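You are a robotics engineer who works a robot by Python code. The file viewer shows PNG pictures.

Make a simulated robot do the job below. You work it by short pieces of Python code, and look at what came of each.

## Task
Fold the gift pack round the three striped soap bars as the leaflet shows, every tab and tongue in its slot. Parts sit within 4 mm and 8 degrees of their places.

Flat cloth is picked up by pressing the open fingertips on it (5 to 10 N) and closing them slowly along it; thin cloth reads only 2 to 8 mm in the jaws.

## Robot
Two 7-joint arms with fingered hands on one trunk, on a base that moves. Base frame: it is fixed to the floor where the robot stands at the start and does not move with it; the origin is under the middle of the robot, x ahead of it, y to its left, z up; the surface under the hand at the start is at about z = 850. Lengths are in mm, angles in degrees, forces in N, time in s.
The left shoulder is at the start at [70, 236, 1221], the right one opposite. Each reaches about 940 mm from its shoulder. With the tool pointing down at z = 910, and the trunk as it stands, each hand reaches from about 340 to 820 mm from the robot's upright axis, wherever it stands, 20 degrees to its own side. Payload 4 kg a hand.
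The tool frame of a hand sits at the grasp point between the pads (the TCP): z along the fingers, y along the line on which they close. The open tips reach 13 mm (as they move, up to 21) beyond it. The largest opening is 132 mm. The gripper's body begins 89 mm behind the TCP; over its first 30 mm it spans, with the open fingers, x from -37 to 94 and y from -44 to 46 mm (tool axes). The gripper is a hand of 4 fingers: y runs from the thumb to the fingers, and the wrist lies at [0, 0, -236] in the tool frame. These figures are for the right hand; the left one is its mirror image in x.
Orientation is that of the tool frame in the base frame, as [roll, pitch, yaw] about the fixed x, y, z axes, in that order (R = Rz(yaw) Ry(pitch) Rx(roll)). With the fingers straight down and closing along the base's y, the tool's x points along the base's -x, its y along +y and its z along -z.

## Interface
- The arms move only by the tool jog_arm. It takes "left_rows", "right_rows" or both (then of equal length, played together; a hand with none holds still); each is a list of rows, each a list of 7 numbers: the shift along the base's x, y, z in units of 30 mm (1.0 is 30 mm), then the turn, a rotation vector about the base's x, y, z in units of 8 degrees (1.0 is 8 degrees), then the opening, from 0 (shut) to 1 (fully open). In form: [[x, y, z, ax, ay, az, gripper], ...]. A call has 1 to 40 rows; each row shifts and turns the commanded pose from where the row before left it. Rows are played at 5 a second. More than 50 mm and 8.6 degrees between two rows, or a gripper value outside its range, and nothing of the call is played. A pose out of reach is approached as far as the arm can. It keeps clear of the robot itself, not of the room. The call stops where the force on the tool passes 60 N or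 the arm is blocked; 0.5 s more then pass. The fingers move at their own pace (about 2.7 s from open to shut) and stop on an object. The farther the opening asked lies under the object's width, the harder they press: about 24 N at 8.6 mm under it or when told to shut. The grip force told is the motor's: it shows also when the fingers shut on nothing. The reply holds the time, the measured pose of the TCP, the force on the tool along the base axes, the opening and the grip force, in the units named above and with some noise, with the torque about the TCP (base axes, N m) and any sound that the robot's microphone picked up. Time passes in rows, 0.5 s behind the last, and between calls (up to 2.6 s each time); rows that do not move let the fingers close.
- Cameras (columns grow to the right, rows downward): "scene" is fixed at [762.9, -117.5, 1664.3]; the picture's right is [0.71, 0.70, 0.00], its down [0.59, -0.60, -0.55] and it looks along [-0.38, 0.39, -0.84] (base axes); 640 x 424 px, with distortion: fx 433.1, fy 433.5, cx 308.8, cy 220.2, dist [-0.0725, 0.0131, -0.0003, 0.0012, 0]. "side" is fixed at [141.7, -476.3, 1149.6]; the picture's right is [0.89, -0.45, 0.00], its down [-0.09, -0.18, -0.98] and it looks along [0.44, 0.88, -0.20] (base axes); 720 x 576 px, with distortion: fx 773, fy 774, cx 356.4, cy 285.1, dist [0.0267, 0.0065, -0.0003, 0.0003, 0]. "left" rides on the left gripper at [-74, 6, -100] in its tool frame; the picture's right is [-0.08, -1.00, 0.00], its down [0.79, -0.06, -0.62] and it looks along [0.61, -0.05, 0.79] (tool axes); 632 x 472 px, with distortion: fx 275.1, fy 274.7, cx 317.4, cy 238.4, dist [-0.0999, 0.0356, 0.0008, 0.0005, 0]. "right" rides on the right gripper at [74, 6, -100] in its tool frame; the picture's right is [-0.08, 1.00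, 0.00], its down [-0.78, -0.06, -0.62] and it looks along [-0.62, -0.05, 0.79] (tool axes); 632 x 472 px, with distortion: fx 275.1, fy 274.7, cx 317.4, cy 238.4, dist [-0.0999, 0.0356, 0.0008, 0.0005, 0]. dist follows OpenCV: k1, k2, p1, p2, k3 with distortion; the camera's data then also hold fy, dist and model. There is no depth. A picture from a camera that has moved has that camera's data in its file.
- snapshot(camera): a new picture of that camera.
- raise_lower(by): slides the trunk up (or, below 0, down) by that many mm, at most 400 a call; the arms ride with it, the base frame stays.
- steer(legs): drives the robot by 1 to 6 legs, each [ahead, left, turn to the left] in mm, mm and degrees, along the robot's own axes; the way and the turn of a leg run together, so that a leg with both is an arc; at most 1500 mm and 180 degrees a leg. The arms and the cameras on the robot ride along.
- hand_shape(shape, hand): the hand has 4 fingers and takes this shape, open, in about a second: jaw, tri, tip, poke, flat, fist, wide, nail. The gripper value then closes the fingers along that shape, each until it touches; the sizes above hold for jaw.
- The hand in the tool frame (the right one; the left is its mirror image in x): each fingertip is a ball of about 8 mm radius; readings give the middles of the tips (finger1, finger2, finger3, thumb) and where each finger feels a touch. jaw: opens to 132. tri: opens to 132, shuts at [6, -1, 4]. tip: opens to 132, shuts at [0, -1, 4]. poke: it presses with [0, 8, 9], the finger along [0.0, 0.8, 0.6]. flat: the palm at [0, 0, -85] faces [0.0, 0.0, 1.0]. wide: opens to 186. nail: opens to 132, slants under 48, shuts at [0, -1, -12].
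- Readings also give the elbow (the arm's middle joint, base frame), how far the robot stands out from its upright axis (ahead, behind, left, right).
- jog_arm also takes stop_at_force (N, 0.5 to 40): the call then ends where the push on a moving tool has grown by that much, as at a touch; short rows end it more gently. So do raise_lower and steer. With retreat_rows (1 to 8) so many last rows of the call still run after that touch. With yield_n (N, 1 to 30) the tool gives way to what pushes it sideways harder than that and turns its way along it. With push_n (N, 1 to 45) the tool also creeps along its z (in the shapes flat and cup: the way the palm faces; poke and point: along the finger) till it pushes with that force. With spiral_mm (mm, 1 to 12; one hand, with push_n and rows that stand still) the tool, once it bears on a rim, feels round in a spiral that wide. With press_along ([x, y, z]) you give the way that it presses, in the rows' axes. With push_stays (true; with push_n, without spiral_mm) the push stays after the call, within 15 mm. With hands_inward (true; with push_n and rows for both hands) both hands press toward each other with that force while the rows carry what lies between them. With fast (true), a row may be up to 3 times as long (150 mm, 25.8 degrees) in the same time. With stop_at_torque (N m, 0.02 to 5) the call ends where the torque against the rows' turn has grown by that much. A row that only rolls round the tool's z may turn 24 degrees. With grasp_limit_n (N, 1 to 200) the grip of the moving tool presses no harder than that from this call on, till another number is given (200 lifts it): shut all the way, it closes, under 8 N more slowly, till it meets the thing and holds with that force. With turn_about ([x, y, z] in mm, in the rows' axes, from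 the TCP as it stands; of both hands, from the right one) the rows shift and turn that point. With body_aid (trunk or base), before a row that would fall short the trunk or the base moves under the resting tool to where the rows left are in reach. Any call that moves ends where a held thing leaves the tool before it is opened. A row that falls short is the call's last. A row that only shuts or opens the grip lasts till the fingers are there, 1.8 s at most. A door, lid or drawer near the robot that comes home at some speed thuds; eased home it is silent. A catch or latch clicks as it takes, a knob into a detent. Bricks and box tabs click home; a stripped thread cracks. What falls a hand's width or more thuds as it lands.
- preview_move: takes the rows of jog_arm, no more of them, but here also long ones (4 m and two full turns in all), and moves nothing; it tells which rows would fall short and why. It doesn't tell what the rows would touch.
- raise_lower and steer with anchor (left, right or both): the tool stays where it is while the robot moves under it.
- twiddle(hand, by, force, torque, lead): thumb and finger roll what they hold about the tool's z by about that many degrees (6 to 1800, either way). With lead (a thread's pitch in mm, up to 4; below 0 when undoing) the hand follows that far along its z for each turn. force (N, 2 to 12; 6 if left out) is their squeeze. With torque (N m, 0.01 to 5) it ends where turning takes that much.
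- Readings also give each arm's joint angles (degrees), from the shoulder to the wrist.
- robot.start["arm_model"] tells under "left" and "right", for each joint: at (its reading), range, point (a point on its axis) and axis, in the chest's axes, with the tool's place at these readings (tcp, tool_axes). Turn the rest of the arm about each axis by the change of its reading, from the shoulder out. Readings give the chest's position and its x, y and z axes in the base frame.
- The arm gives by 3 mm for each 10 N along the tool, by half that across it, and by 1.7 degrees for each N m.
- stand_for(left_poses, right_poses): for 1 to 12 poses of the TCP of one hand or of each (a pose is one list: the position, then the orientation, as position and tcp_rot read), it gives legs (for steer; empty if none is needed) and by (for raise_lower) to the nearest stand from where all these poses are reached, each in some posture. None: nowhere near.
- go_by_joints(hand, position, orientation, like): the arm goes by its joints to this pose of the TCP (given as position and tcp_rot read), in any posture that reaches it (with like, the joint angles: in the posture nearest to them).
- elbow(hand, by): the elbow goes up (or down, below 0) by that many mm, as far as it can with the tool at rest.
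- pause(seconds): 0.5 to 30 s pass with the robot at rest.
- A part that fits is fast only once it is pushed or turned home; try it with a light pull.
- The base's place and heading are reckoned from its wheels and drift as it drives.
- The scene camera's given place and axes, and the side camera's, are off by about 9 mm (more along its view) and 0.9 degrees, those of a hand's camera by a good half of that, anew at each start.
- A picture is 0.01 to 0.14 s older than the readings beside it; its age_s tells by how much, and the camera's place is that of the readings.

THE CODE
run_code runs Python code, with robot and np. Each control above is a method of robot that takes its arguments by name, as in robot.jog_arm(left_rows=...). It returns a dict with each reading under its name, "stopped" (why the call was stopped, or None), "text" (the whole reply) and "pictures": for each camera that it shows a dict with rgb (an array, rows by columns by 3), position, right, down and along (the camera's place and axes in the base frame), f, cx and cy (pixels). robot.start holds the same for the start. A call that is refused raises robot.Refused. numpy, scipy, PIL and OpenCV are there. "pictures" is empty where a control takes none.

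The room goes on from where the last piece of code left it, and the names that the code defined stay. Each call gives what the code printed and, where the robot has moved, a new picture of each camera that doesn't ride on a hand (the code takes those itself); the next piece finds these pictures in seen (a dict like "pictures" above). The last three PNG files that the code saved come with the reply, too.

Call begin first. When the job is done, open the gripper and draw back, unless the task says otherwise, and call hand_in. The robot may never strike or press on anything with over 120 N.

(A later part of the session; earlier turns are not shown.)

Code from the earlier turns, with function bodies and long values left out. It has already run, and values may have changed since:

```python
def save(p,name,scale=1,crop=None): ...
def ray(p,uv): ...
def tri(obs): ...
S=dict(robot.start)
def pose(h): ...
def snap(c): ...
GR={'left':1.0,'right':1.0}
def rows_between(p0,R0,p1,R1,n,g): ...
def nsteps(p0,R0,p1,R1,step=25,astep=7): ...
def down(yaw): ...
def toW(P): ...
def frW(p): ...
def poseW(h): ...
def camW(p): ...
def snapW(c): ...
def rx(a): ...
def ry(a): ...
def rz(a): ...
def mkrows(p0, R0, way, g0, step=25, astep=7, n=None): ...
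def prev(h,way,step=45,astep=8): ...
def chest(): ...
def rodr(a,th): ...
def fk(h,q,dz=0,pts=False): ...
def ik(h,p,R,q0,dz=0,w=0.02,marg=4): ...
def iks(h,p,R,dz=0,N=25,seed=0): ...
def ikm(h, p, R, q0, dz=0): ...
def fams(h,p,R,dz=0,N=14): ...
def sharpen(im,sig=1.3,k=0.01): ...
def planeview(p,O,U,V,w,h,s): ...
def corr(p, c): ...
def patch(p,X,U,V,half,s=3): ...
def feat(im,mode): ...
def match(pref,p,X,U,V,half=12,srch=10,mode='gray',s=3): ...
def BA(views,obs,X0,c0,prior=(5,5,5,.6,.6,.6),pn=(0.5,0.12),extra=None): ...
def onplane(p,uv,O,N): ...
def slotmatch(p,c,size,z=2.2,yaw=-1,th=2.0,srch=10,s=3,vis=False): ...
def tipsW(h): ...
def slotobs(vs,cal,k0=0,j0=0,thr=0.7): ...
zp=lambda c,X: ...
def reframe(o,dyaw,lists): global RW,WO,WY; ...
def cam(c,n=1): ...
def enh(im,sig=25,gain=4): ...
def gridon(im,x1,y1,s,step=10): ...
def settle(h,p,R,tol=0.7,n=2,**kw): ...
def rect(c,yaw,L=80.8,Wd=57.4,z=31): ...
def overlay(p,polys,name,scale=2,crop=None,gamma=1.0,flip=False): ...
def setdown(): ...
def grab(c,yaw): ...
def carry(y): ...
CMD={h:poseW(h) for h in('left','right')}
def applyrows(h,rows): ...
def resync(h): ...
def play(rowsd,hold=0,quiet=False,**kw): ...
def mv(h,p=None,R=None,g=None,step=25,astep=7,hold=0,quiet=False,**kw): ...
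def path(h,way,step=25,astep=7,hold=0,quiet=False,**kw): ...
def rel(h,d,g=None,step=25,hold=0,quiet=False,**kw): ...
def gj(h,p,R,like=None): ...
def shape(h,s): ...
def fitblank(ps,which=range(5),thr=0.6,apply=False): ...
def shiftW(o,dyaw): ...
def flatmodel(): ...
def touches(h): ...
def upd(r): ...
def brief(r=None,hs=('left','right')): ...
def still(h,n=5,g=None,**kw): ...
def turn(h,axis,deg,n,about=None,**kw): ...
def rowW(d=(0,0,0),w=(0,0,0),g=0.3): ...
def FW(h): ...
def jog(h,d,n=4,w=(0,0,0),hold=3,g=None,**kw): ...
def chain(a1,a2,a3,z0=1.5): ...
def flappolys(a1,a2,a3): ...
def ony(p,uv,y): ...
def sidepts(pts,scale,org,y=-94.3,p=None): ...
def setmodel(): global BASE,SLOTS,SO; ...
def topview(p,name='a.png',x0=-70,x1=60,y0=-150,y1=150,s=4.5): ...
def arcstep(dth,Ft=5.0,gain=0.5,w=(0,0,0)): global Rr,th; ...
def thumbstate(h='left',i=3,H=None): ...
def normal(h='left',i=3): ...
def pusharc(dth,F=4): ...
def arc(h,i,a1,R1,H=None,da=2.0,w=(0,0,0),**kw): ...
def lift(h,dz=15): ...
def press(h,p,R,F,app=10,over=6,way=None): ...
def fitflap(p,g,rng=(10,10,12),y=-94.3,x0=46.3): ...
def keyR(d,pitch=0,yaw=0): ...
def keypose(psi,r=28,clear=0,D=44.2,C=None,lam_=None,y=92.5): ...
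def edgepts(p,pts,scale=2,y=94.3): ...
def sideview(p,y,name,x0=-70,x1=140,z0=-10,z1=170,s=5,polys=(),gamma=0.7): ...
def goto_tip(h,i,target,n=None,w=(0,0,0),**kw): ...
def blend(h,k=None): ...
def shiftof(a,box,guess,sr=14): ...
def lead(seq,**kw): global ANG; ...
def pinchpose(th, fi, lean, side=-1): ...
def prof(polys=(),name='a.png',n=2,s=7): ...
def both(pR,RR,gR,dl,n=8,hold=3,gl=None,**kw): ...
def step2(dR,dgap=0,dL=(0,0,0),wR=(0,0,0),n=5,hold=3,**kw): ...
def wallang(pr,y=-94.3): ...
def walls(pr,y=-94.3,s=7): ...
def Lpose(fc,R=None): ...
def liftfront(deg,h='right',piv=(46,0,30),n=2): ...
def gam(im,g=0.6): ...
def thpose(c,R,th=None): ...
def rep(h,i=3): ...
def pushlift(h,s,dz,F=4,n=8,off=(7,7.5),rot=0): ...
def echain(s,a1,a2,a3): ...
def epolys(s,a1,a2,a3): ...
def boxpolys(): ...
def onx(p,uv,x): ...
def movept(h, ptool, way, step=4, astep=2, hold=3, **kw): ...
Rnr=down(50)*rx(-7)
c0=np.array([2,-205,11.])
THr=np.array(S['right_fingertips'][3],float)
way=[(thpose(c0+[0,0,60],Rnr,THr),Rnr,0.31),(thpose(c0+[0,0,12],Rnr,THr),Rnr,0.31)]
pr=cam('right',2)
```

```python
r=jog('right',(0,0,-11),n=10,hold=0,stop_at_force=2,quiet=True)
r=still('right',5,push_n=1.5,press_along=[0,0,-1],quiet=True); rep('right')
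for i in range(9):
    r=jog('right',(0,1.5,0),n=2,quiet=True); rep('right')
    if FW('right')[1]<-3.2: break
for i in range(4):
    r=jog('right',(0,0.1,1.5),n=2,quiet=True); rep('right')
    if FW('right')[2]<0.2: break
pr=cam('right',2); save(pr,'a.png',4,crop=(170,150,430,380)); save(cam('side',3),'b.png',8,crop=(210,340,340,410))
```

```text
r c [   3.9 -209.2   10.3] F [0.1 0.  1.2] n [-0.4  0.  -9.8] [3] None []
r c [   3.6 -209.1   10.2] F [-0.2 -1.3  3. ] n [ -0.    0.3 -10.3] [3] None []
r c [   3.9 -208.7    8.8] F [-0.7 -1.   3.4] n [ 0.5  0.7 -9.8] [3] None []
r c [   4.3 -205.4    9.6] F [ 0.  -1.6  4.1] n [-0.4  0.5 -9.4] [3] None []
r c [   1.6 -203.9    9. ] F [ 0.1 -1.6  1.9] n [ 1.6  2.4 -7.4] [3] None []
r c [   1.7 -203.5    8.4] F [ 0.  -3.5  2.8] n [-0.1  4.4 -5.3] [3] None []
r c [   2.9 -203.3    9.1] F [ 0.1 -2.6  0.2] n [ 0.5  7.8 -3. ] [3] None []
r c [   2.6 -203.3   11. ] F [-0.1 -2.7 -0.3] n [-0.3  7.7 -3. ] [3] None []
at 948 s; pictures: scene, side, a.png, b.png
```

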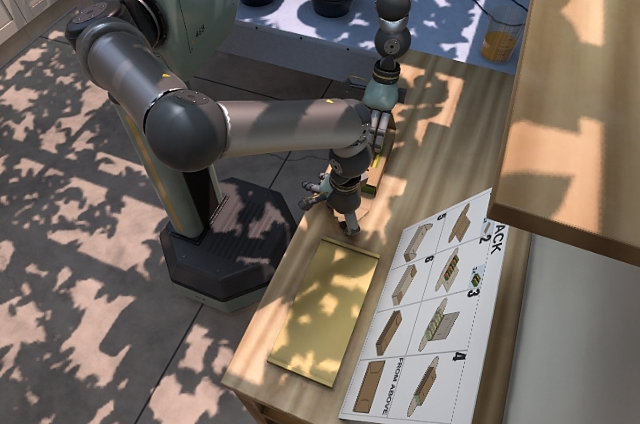

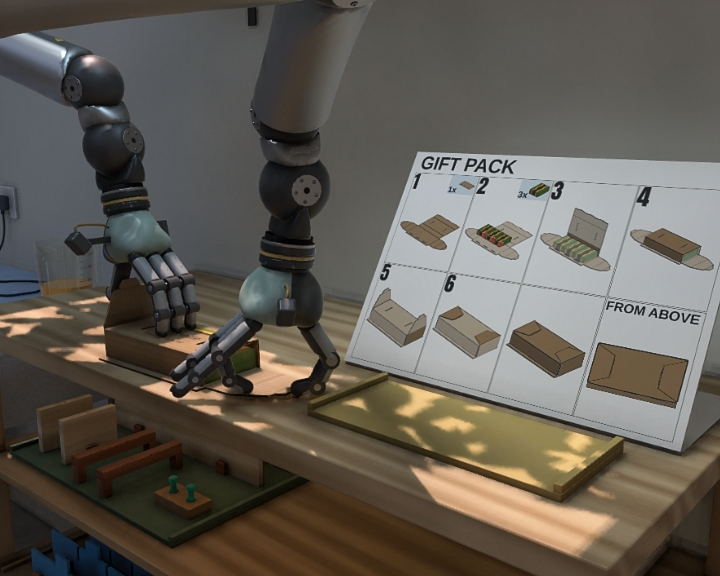

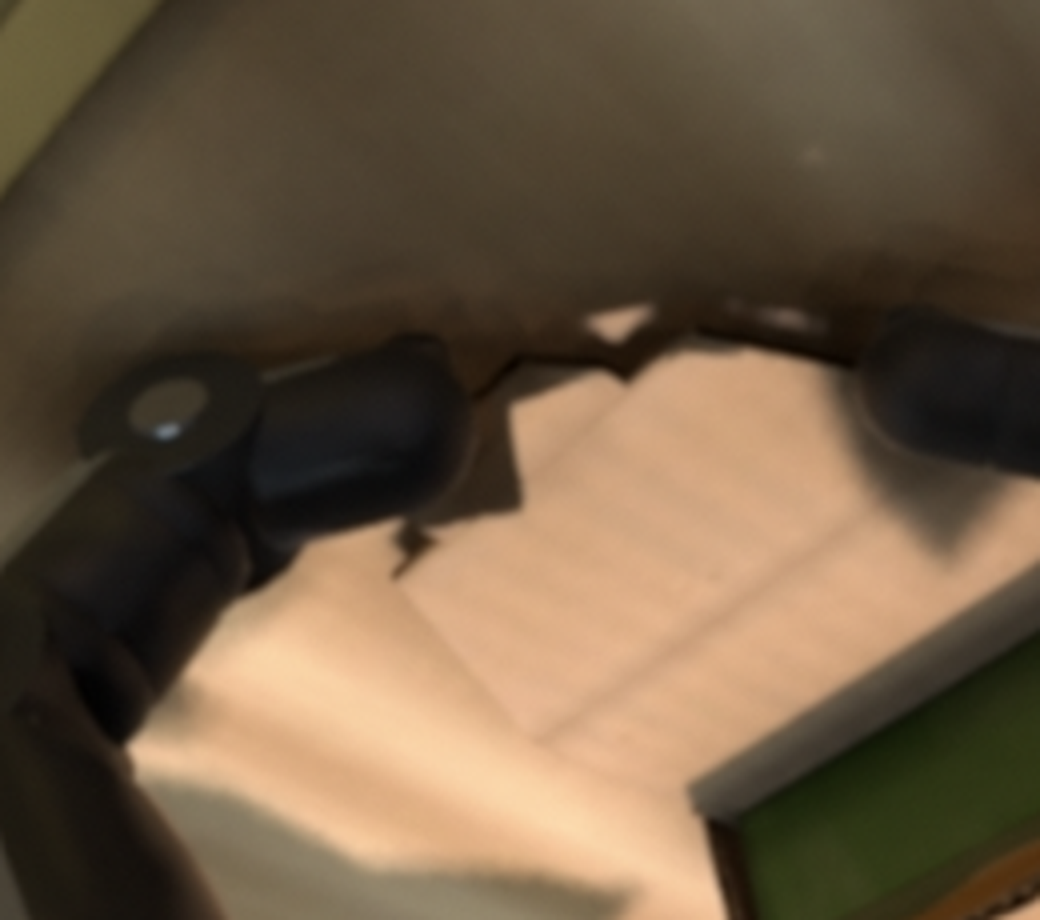

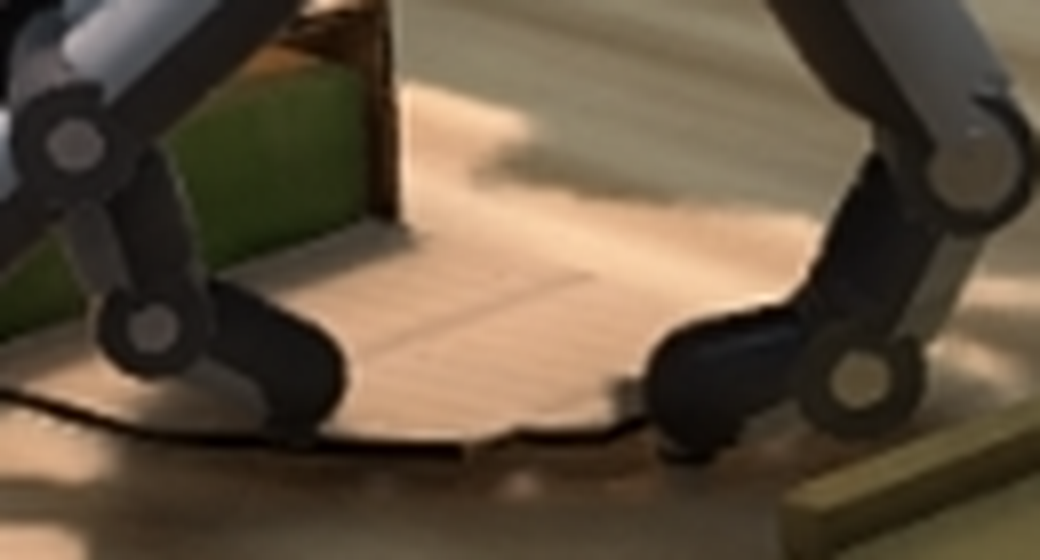

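```python
ok=True
for i in range(5):
    r=pushlift('right',-1,6,3,n=8,off=(7,6))
    if np.linalg.norm(FW('right'))<1.0: ok=False; break
if ok:
  for i in range(6):
    r=pushlift('right',-1,7,2.5,n=8,rot=2.5,off=(7,7))
    if np.linalg.norm(FW('right'))<1.0: break
print(tipsW('right').round(1))
pr=cam('right',2); save(pr,'a.png',4,crop=(170,150,430,380)); save(cam('side',2),'b.png',4,crop=(100,200,380,420))
```

```text
th 2.0 R 100.4 Fr 2.6 Ft -0.4 r c [   3.2 -203.2   16.2] F [-0.2 -2.6 -0.3] n [-1.4  8.9 -7.1] [3] None []
th 5.0 R 100.6 Fr 3.0 Ft -0.3 r c [   4.1 -201.3   22.3] F [-0.3 -3.1 -0. ] n [-1.3  8.3 -6.5] [3] None []
th 8.6 R 99.5 Fr 3.0 Ft -0.8 r c [   3.3 -201.2   29.4] F [-0.7 -3.1 -0.4] n [-0.6  9.  -7.5] [3] None []
th 12.6 R 100.6 Fr 2.9 Ft -0.8 r c [   3.4 -199.    33.7] F [-0.  -3.  -0.1] n [-1.1  8.4 -7.6] [3] None []
th 15.3 R 99.5 Fr 2.7 Ft -0.8 r c [   3.2 -197.1   40. ] F [ 0.  -2.8 -0. ] n [-1.8  8.7 -7.2] [3] None []
th 18.5 R 99.2 Fr 1.7 Ft -0.8 r c [   4.4 -194.5   45.7] F [ 0.2 -1.9 -0.2] n [-1.8  8.9 -7.1] [3] None []
th 22.1 R 98.8 Fr 2.3 Ft -0.6 r c [   3.4 -189.8   52. ] F [-0.9 -2.4  0.3] n [-0.8  7.7 -7.5] [3] None []
th 26.6 R 97.1 Fr 2.4 Ft -0.6 r c [   2.9 -187.9   59.2] F [-0.1 -2.4  0.6] n [-1.5  8.1 -7.4] [3] None []
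th 30.8 R 98.9 Fr 2.3 Ft -0.6 r c [   2.6 -183.9   65. ] F [ 0.3 -2.3  0.6] n [-0.5  7.3 -8. ] [3] None []
th 34.9 R 98.6 Fr 2.1 Ft -0.8 r c [   2.  -177.7   71.5] F [-0.3 -2.2  0.6] n [-0.7  7.7 -8.2] [3] None []
th 40.2 R 97.7 Fr 2.6 Ft -1.1 r c [   2.5 -174.    75.5] F [-0.5 -2.7  0.8] n [-0.9  7.5 -8.5] [3] None []
[[-113.7 -106.1   72.9]
 [ -43.3 -136.1   71.5]
 [ -85.5  -70.    65.5]
 [   2.5 -174.    75.5]]
at 976 s; pictures: scene, side, a.png, b.png
```

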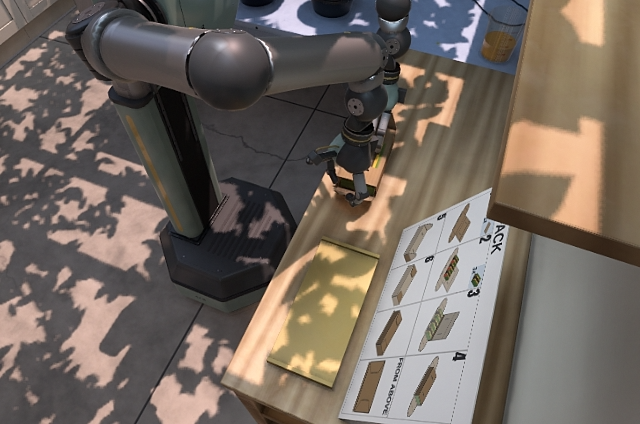

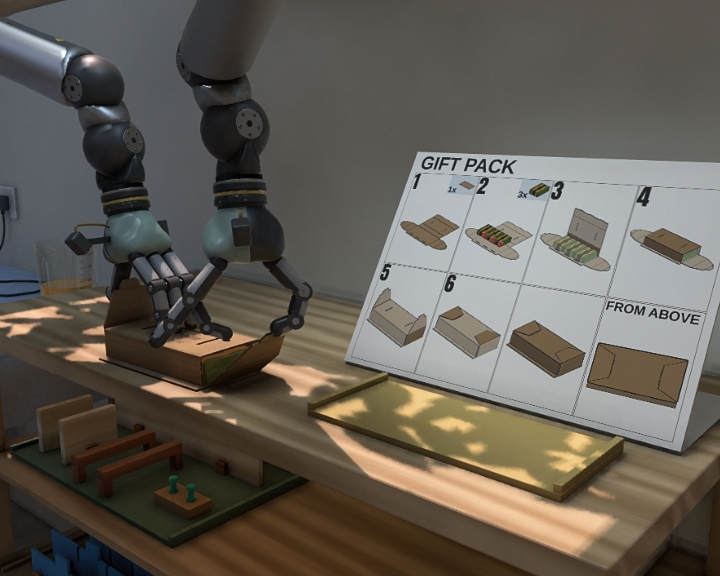

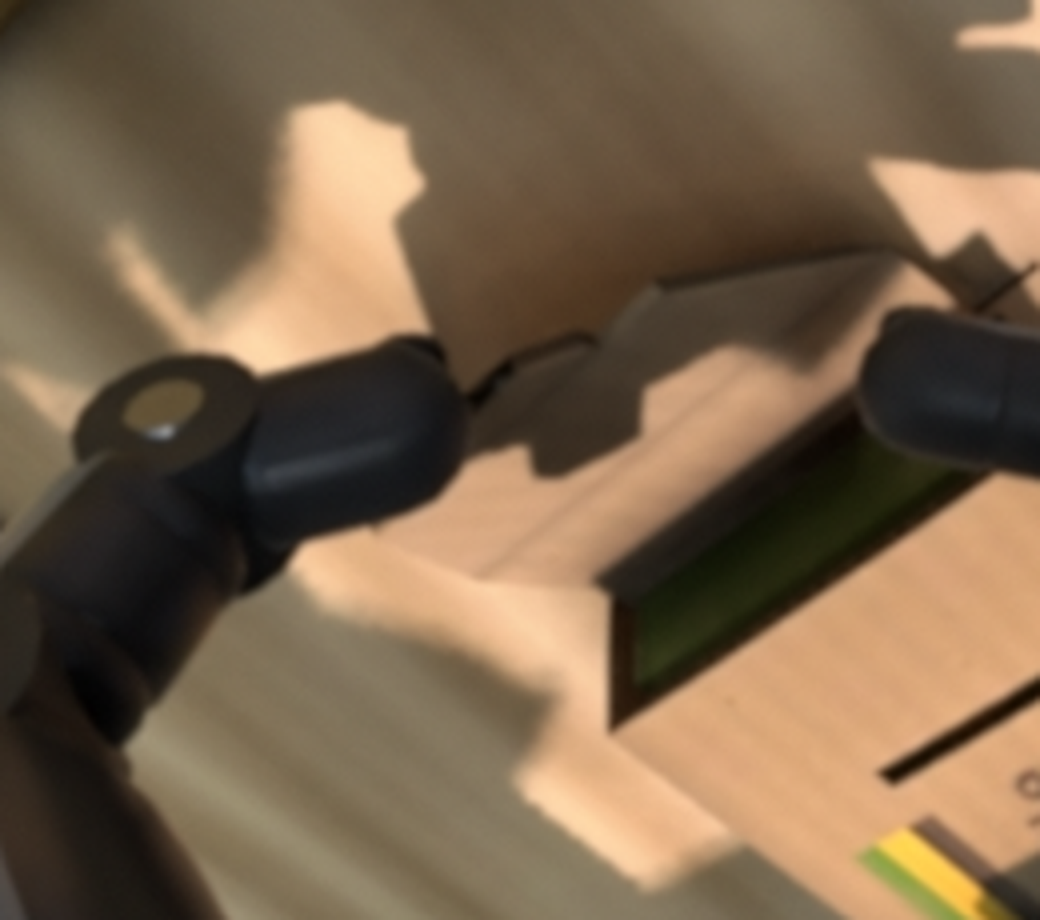

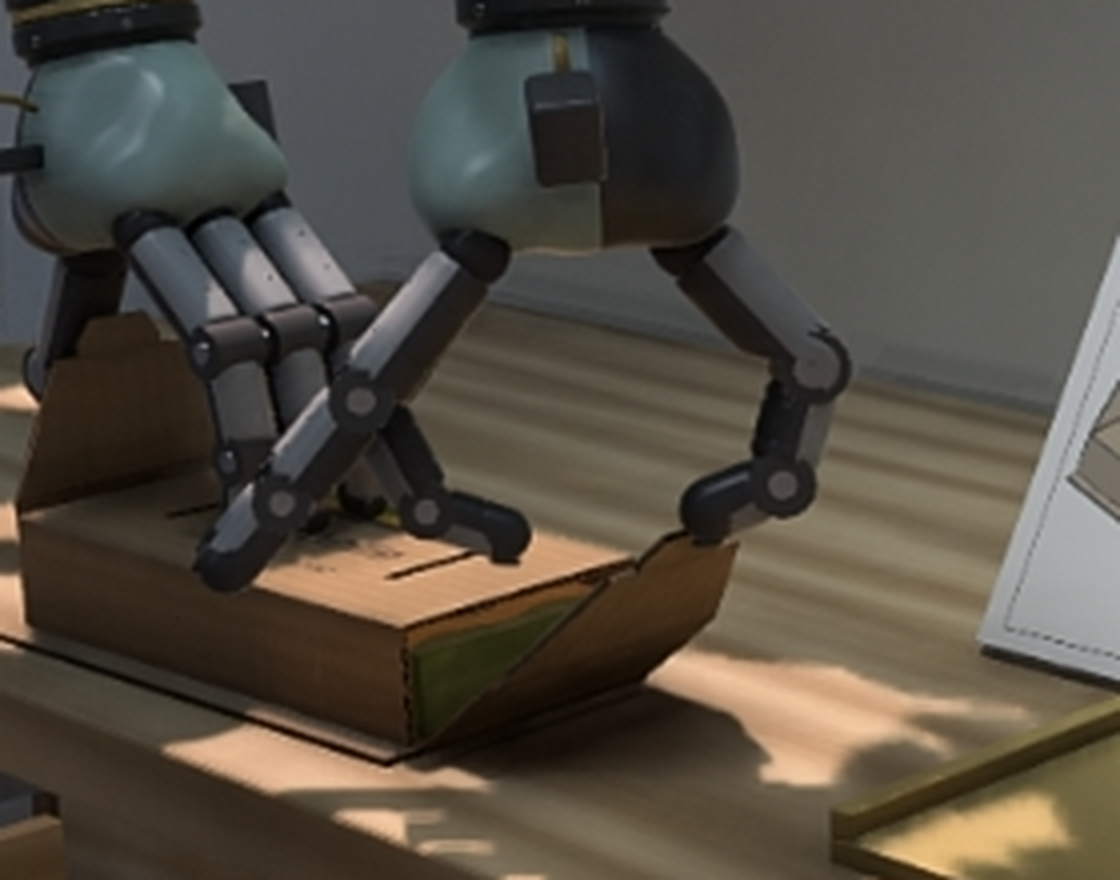

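```python
for i in range(5):
    r=pushlift('right',-1,8.5,2.0,n=8,off=(6,11.5))
    if np.linalg.norm(FW('right'))<0.6: break
p,R=CMD['right']; c=tipsW('right')[3]; N0r=c+[0,6.3,-11.5]; NTr=R.inv().apply(N0r-p); print(N0r)
pr=cam('right',2); overlay(pr,epolys(-1,62,12,8)+boxpolys(),'a.png',4,crop=(170,130,430,380),gamma=0.7)
```

```text
th 41.0 R 95.4 Fr 1.7 Ft -0.5 r c [   2.2 -165.7   80.7] F [-0.6 -1.6  0.7] n [-0.1  6.4 -9.3] [3] None []
th 46.7 R 93.0 Fr 0.8 Ft -0.9 r c [   2.9 -160.    86.6] F [ 0.2 -1.2 -0. ] n [-0.7  7.4 -6.9] [3] None []
th 51.8 R 93.7 Fr 1.2 Ft -1.2 r c [   3.9 -153.    92. ] F [-1.1 -1.7  0.2] n [-0.3  5.7 -8.6] [3] None []
th 57.2 R 94.0 Fr 1.8 Ft -0.5 r c [   3.  -144.5   96.4] F [ 0.3 -1.3  1.2] n [-0.2  5.6 -9.3] [3] None []
th 63.0 R 93.6 Fr 2.5 Ft -0.3 r c [   3.2 -136.6   99.3] F [-0.7 -1.5  2.1] n [-0.6  6.1 -8.1] [3] None []
[   3.2 -130.3   87.8]
at 988 s; pictures: scene, side, a.png
```

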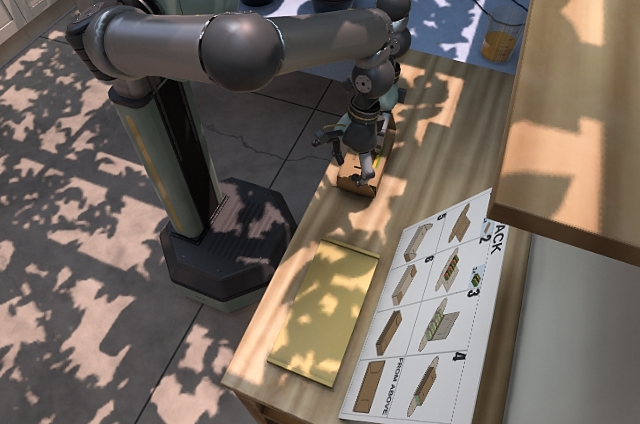

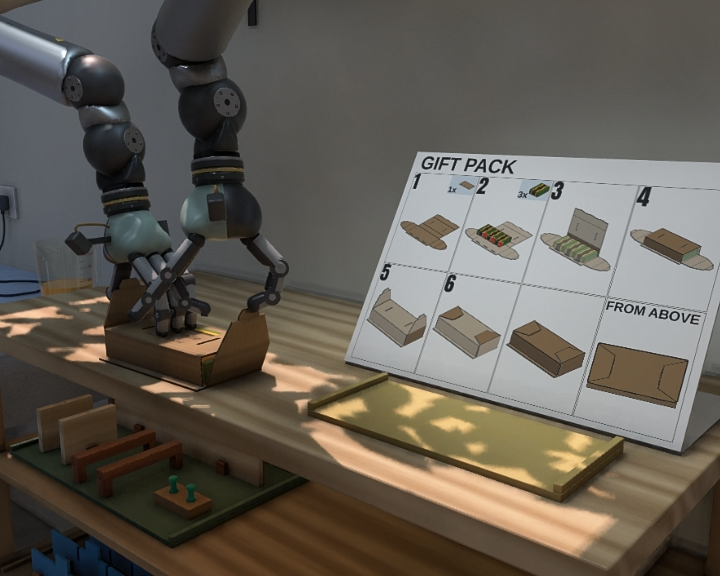

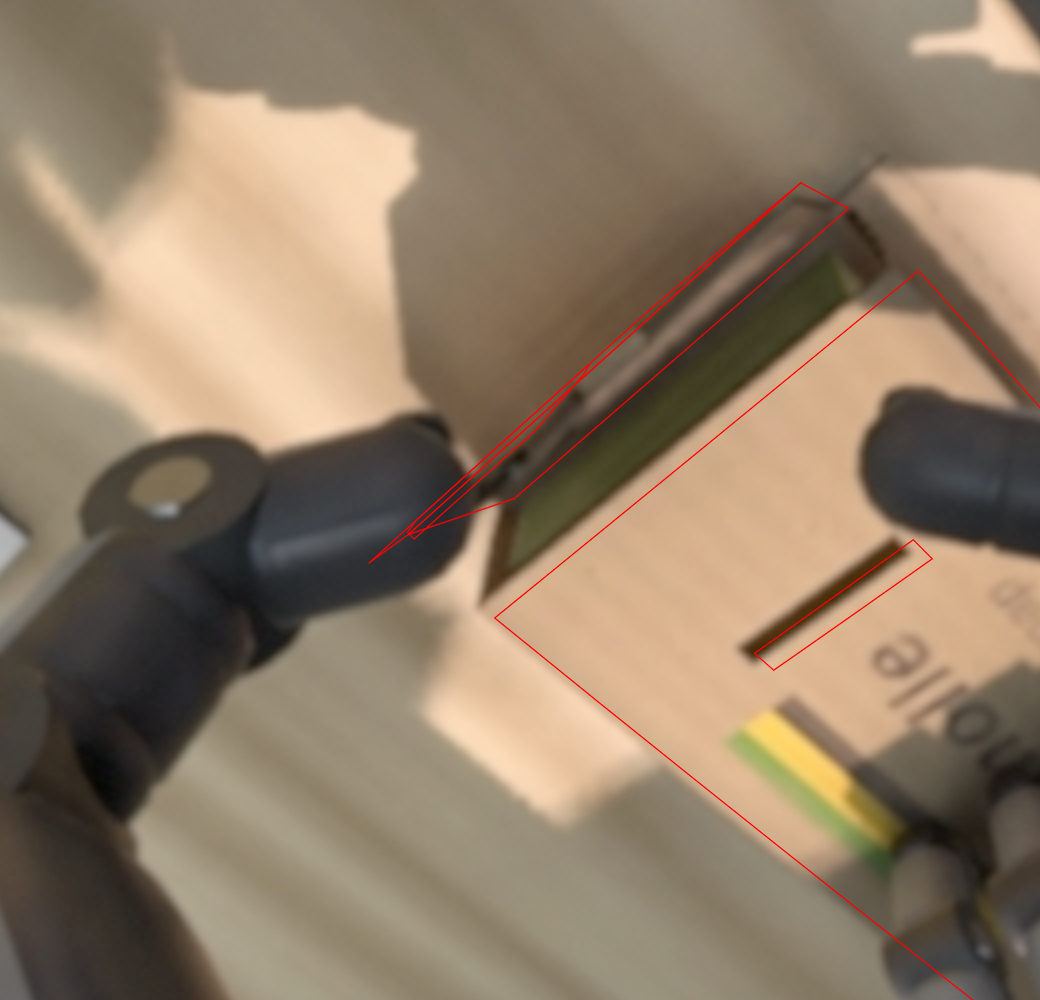

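```python
OY={1:-3.5,-1:-3.0}; OX={1:1.5,-1:1.0}
way=[]
for k,(a,rad) in enumerate(((76,91.3),(82,90.3),(88,89.3),(93,88.5),(98,88))):
    way.append((np.array([N0r[0],-99-rad*np.cos(np.radians(a)),1.5+rad*np.sin(np.radians(a))]),rx(2*(k+1))*R))
r=movept('right',NTr,way,stop_at_force=5); rep('right')
r=still('right',5,quiet=True); brief()
pr=cam('right',2); overlay(pr,epolys(-1,90,14,8),'a.png',4,crop=(170,100,430,380),gamma=0.7); ps=cam('side',2); overlay(ps,epolys(-1,90,14,8)+epolys(1,90,0,0),'b.png',4,crop=(60,200,340,420))
```

```text
R [-21.7 -76.1  90.6] z [  -9    0 -100] y [-76  65   6] meanF [ 0.3 -1.8  0.6] gap 39.7 gf 0.1 q [ 114   19 -118  102  -67   23   29]
    touch tool [None, None, None, [-5.9, -24.1, -2.0]] W [None, None, None, [0.6, -87.2, 90.7]]
r c [  2.2 -95.3 100.4] F [ 0.3 -1.8  0.6] n [-1.6  8.1 -9.7] [3] None []
L [-1.1 53.1 40.7] z [  1 -24 -97] y [ -1 -97  24] meanF [-0.5  3.  15.4] gap 87.3 gf 0.1 q [ 104   26 -115  104  -55   10   81]
    touch tool [[-24.6, 53.9, 14.3], [-1.9, 53.8, 14.5], [23.3, 53.7, 13.1], [0.7, -44.6, 4.6]] W [[-26.0, -2.6, 39.5], [-3.3, -2.6, 39.4], [21.9, -2.3, 41.0], [-0.1, 95.3, 25.6]]
R [-21.7 -76.   90.6] z [  -9    0 -100] y [-76  65   6] meanF [ 0.7 -1.9 -0.2] gap 39.9 gf 0.1 q [ 114   19 -118  102  -67   23   29]
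    touch tool [None, None, None, [-5.2, -24.6, -3.2]] W [None, None, None, [0.6, -87.9, 91.9]]
at 993 s; pictures: scene, side, a.png, b.png
```

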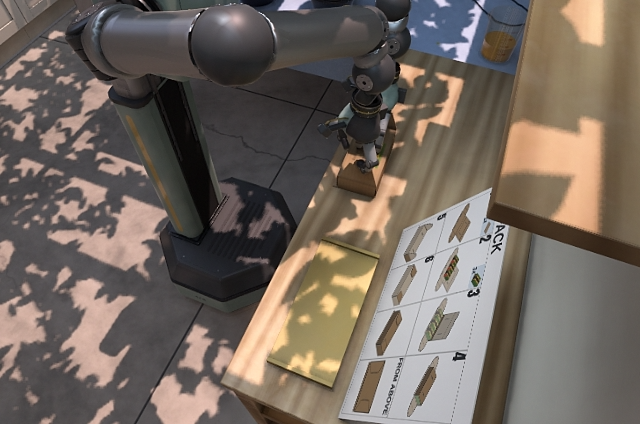

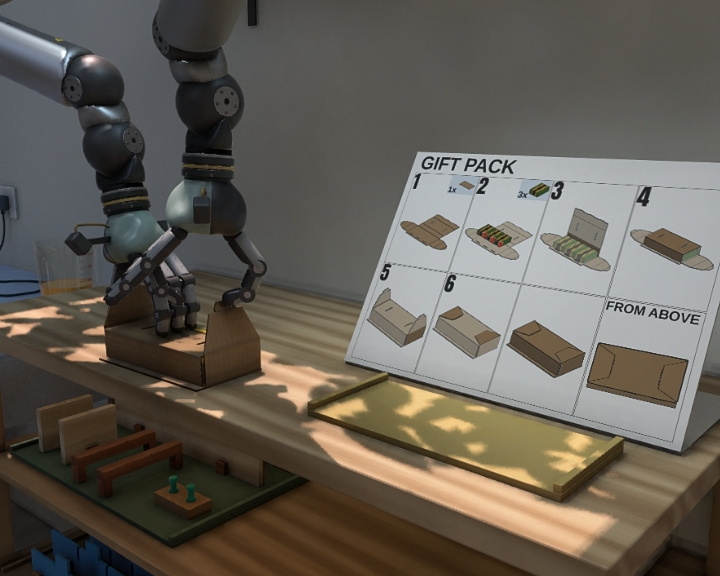

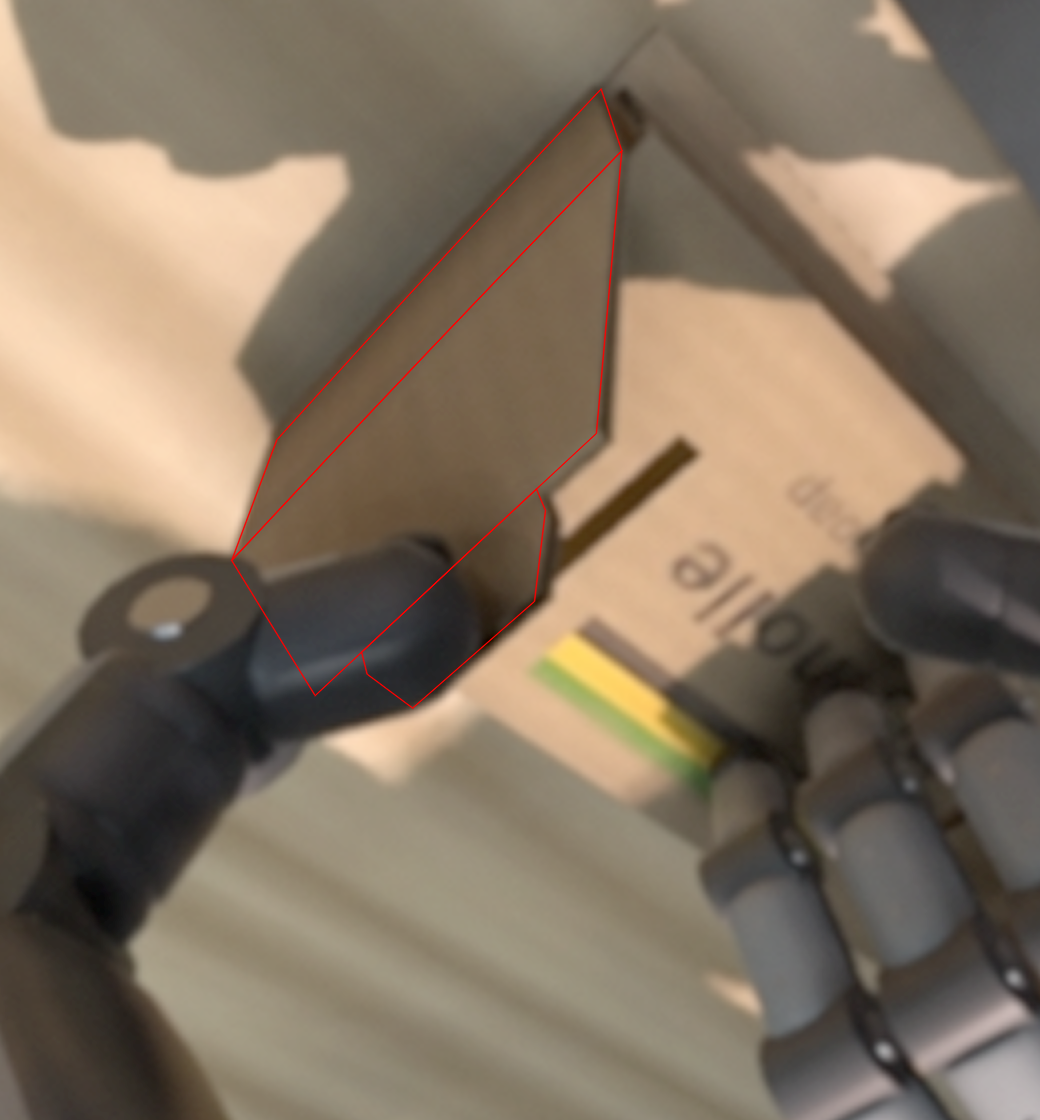

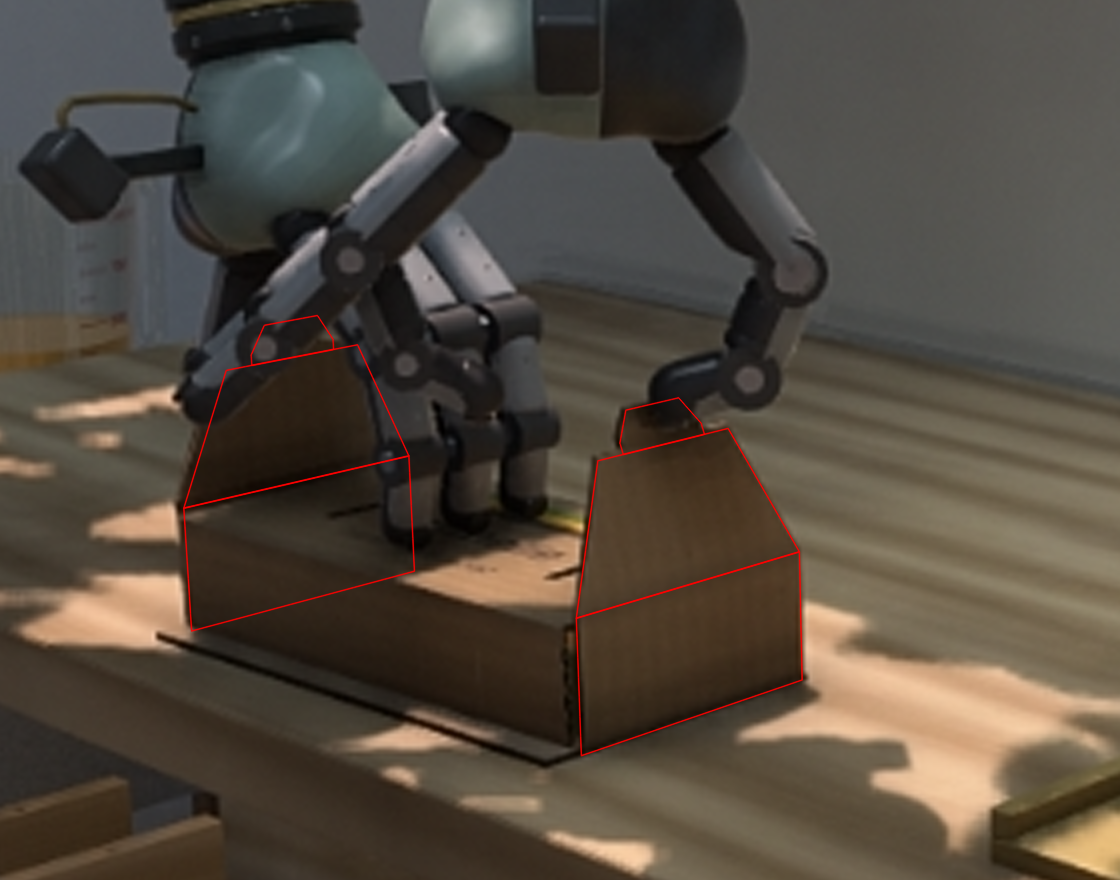

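```python
p,R=CMD['right']
way=[(np.array([N0r[0],-99-88.5*np.cos(np.radians(a)),1.5+88.5*np.sin(np.radians(a))]),R) for a in (90,82,74,66,58,52)]
r=movept('right',NTr,way,step=6); rep('right')
r=jog('right',(0,-12,35),n=4,hold=1,quiet=True)
r=mv('right',(0,-150,130),down(0),step=15,hold=2)
shape('right','jaw'); GR['right']=1.0
for g in (0.35,0.06,0.35):
    r=still('right',10,g=g,quiet=True); print(g,S['right_finger_gap'],np.array(S['right_fingertips']).tolist())
    if g==0.06: save(cam('side',2),'c.png',4,crop=(200,150,400,400))
r=mv('right',(15,-135,115),down(0),step=15,hold=3)
pr=cam('right',3); overlay(pr,epolys(-1,65,0,0),'a.png',4,crop=(170,30,460,300),gamma=0.7); ps=cam('side',2); overlay(ps,epolys(-1,65,0,0)+epolys(1,90,0,0),'b.png',4,crop=(60,200,340,420))
```

```text
R [ -20.1 -143.3   70.1] z [  -9    0 -100] y [-76  65   6] meanF [-0.1 -0.4 -0. ] gap 39.8 gf 0.0 q [ 114   27 -123  105  -66   20   22]
r c [   4.2 -162.3   81.5] F [-0.1 -0.4 -0. ] n None [] None []
R [   0.1 -148.7  129.6] z [  -1    0 -100] y [  0 100   0] meanF [-0.4  0.4  0.2] gap 39.8 gf 0.1 q [ 118   30 -117  105  -72   20   70]
0.35 47.0 [[23.0, 30.8, 4.9], [0.4, 31.7, 4.8], [-22.5, 31.2, 5.3], [0.6, -33.0, 3.4]]
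0.06 8.3 [[22.3, 11.1, 5.3], [-0.3, 12.3, 6.3], [-23.4, 11.7, 4.9], [0.4, -14.2, 2.8]]
0.35 45.3 [[23.1, 31.3, 5.7], [-0.2, 30.7, 6.4], [-22.5, 30.4, 4.3], [-0.1, -33.0, 3.3]]
R [  14.4 -135.   116.3] z [   0    0 -100] y [  0 100   0] meanF [ 0.3 -0.1 -0.1] gap 45.3 gf 0.0 q [ 116   27 -118  101  -71   20   69]
at 1014 s; pictures: scene, side, c.png, a.png, b.png
```

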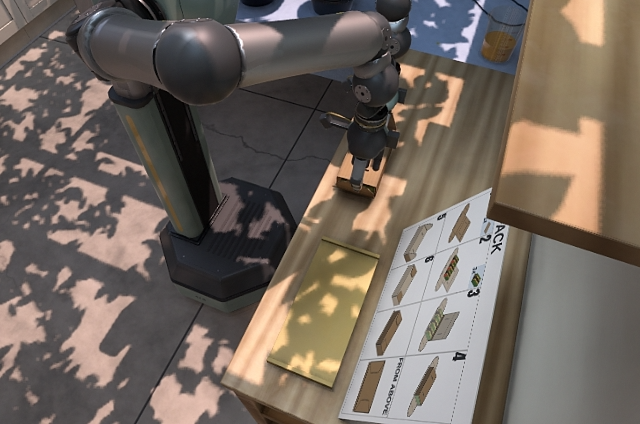

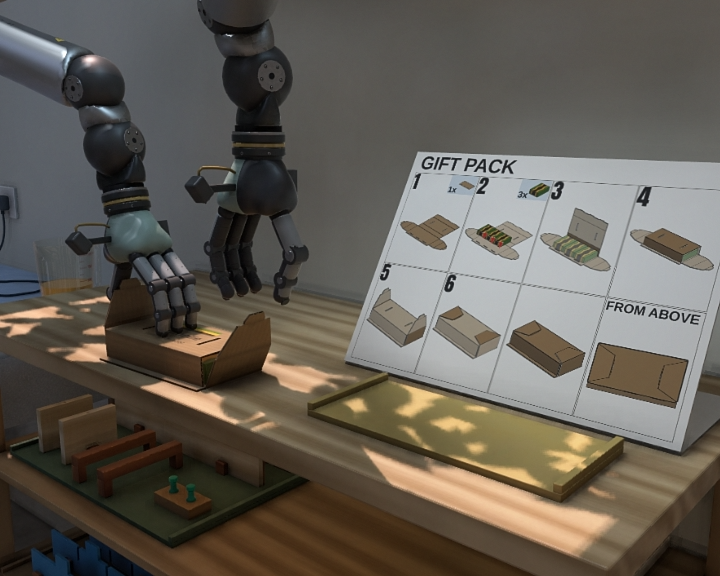

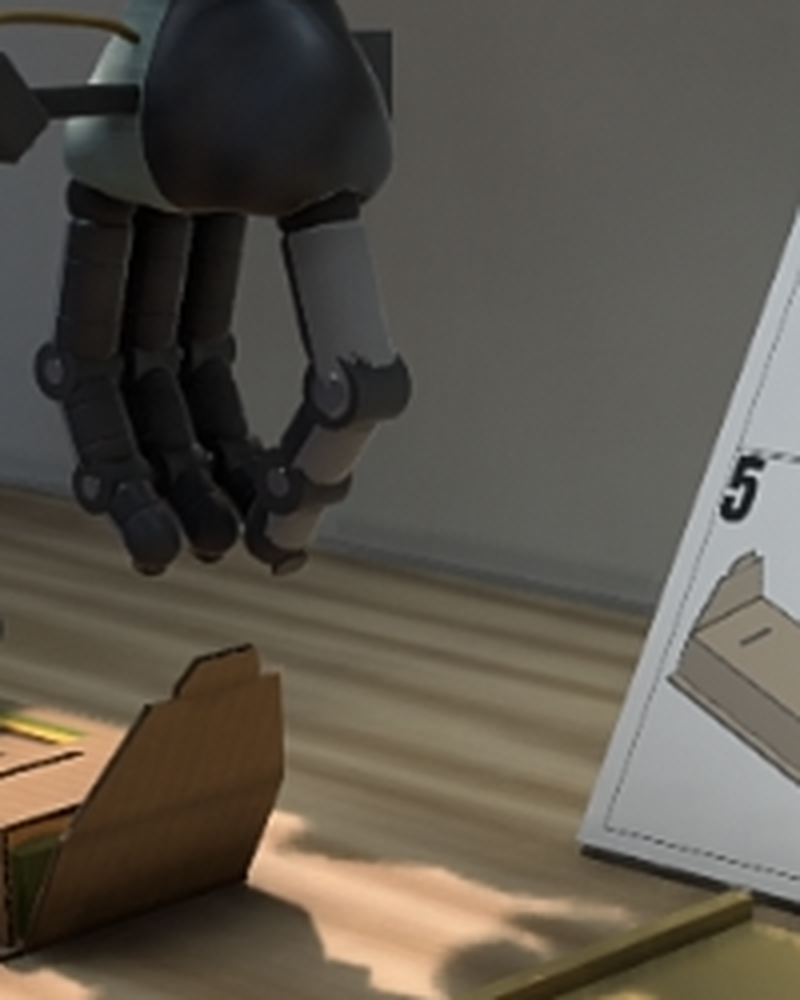

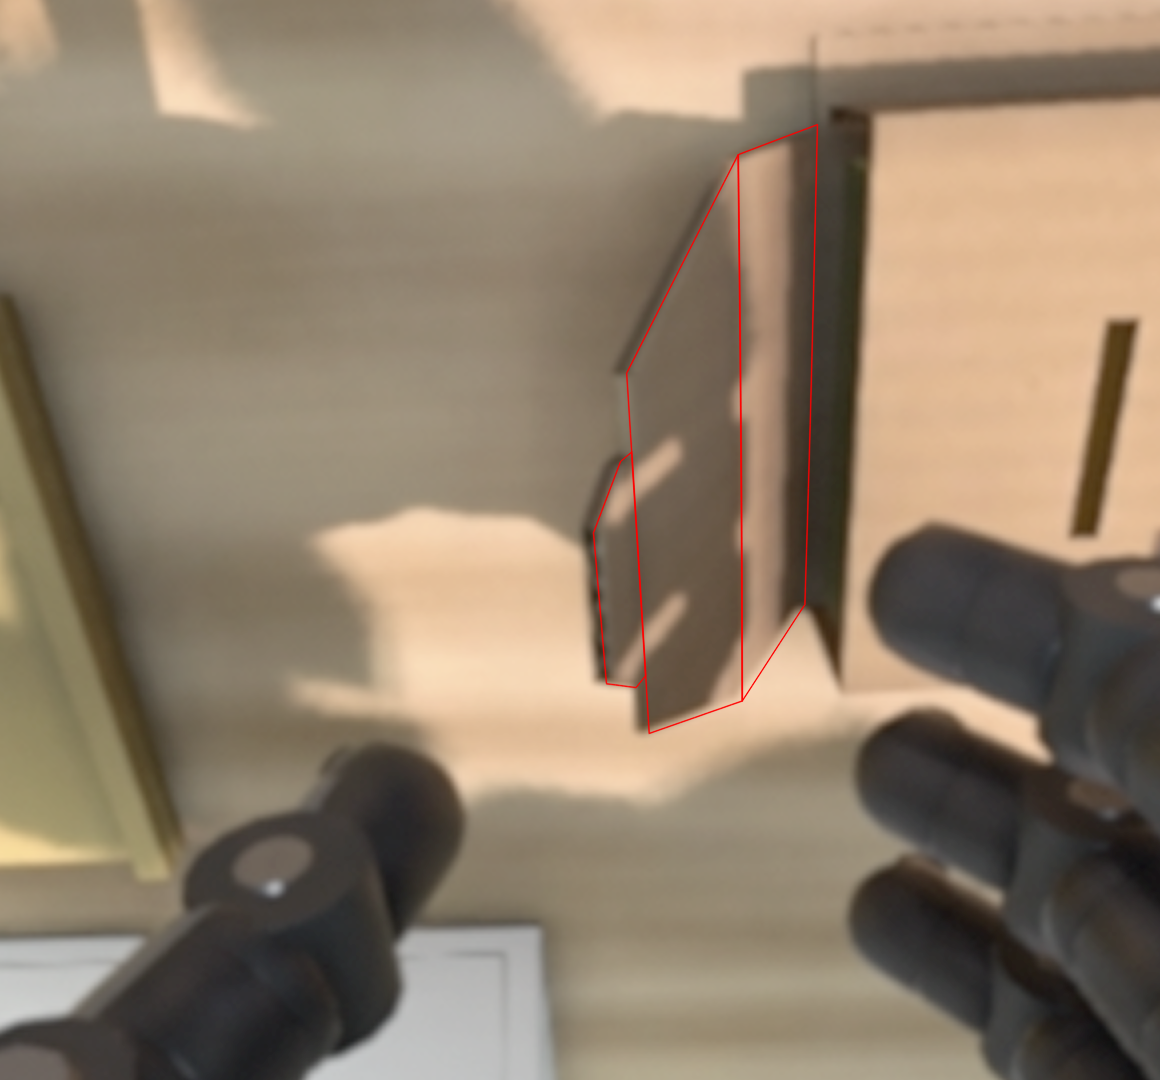

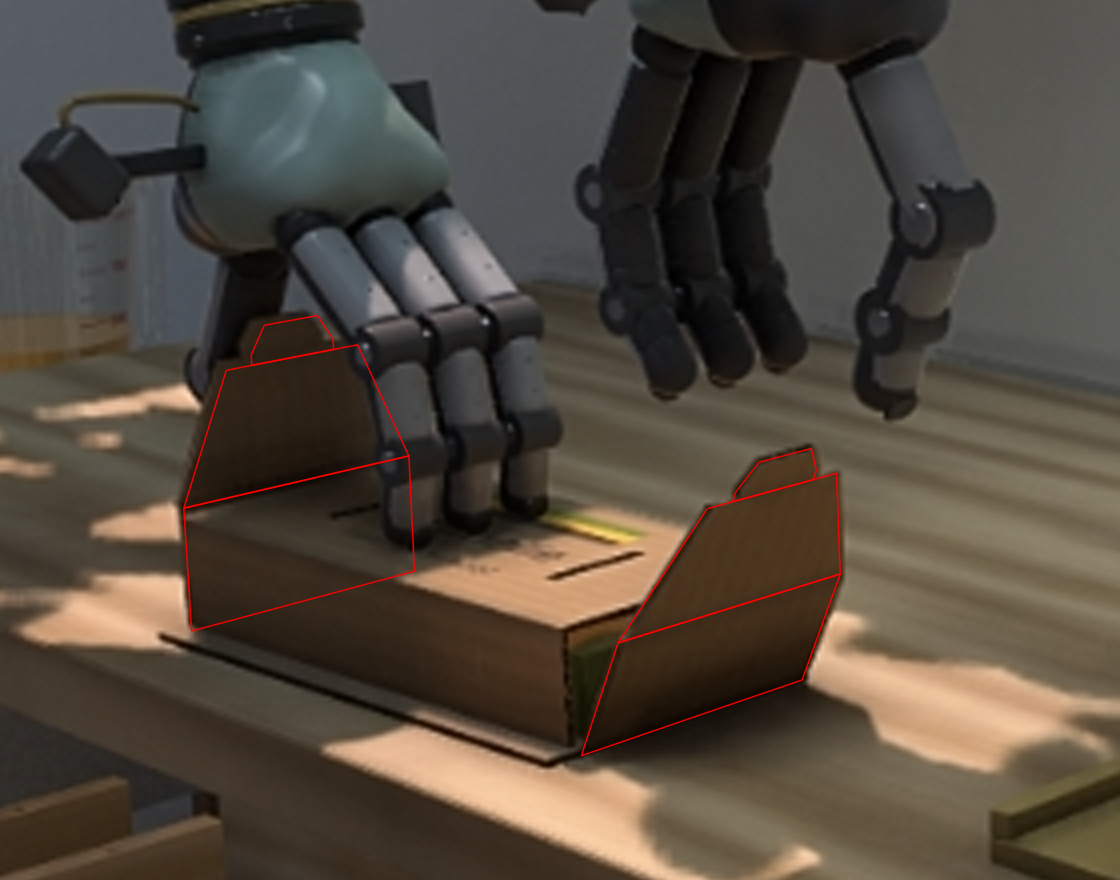

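```python
R0H={'right':down(0),'left':down(180)}; SG={'right':-1,'left':1}
def FT(g): return np.array([0,7.9+66*g,5.3]),np.array([0.2,-10.1-66*g,3.1])
def W2(s,uz): return np.array([OX[s],s*uz[0]+OY[s],uz[1]])
def flapframe(a1,a2):
    l=np.radians(a1+a2); H2=np.array([96.3,1.5])+41.7*np.array([np.cos(np.radians(a1)),np.sin(np.radians(a1))])
    ea=np.array([np.cos(l),np.sin(l)]); eb=np.array([np.sin(l),-np.cos(l)]); return H2,H2+42.7*ea,ea,eb
def leanR(h,lean): return rx(SG[h]*lean)*R0H[h]   # lean>0: body leans inward over the pack
def keyplan(h,psi,a1,a2,rc,g=0.06,extra=0):
    s=SG[h]; F,T=FT(g); D=np.linalg.norm((F-T)[1:]); H2,H3,ea,eb=flapframe(a1,a2); sn,cs=np.sin(np.radians(psi)),np.cos(np.radians(psi))
    B=np.array([rc*cs+9.9*sn,-rc*sn+9.9*cs]); dA=8.8
    for _ in range(4):
        Aa=B[0]-np.sqrt(D*D-(B[1]+dA)**2); de=np.degrees(np.arctan2(B[1]+dA,B[0]-Aa)); dA=8.8+2.0*np.clip((30-de)/25,0,1)+extra
    Aw=W2(s,H3+Aa*ea-dA*eb); Bw=W2(s,H3+B[0]*ea+B[1]*eb)
    v0=R0H[h].apply(F-T); v=Aw-Bw; rho=np.degrees(np.arctan2(v[2],v[1])-np.arctan2(v0[2],v0[1])); rho=(rho+180)%360-180
    R=rx(rho)*R0H[h]; return Aw-R.apply(F),R,dict(lean=round(s*rho,1),Aa=round(Aa,1),de=round(de,1),A=Aw.round(1),B=Bw.round(1))
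def sched(psi):
    t=psi/120; return 38-6*t,-12+8*t,11-2.5*min(t,1)
for psi in (0,30,60,90,120,135):
    a1,a2,rc=sched(psi); print(psi,keyplan('right',psi,a1,a2,rc)[2])
def anvilpose(h,a1,a2,Aa,lean,g,dA=8.8):
    H2,H3,ea,eb=flapframe(a1,a2); R=leanR(h,lean); return W2(SG[h],H3+Aa*ea-dA*eb)-R.apply(FT(g)[0]),R,g
p0_,R0_,inf=keyplan('right',0,*sched(0)); L0=inf['lean']; Aa0=inf['Aa']
wayA=[anvilpose('right',65,0,Aa0+25,L0,0.35,dA=16),anvilpose('right',65,0,Aa0,L0,0.35,dA=13)]+[anvilpose('right',65-27*t,-12*t,Aa0,L0,0.35) for t in np.linspace(0,1,6)]
wayK=[keyplan('right',psi,*sched(psi))[:2]+(None,) for psi in range(0,136,15)]
t=prev('right',wayA+wayK)
```

```text
0 {'lean': np.float64(-24.8), 'Aa': np.float64(-7.1), 'de': np.float64(46.0), 'A': array([   1. , -160.3,   50.7]), 'B': array([   1. , -184.8,   41.8])}
30 {'lean': np.float64(-6.6), 'Aa': np.float64(-9.0), 'de': np.float64(28.3), 'A': array([   1. , -159. ,   49.4]), 'B': array([   1. , -185. ,   48.5])}
60 {'lean': np.float64(7.6), 'Aa': np.float64(-11.7), 'de': np.float64(14.6), 'A': array([   1. , -156.5,   48.4]), 'B': array([   1. , -181.9,   54. ])}
90 {'lean': np.float64(19.0), 'Aa': np.float64(-16.1), 'de': np.float64(3.7), 'A': array([   1. , -152.7,   46.4]), 'B': array([   1. , -176.5,   56.9])}
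120 {'lean': np.float64(26.5), 'Aa': np.float64(-21.6), 'de': np.float64(-3.3), 'A': array([   1. , -148.2,   43. ]), 'B': array([   1. , -170.4,   56.5])}
135 {'lean': np.float64(28.3), 'Aa': np.float64(-24.9), 'de': np.float64(-4.9), 'A': array([   1. , -145.5,   41.1]), 'B': array([   1. , -167.3,   55.3])}
PREVIEW 23 rows: every row is in reach
right fingertips at the last pose, as now bent (base frame): [[405.0, 341.0, 880.0], [426.0, 350.0, 880.0], [446.0, 360.0, 881.0], [448.0, 300.0, 913.0]]
at 1014 s; pictures: scene, side
```

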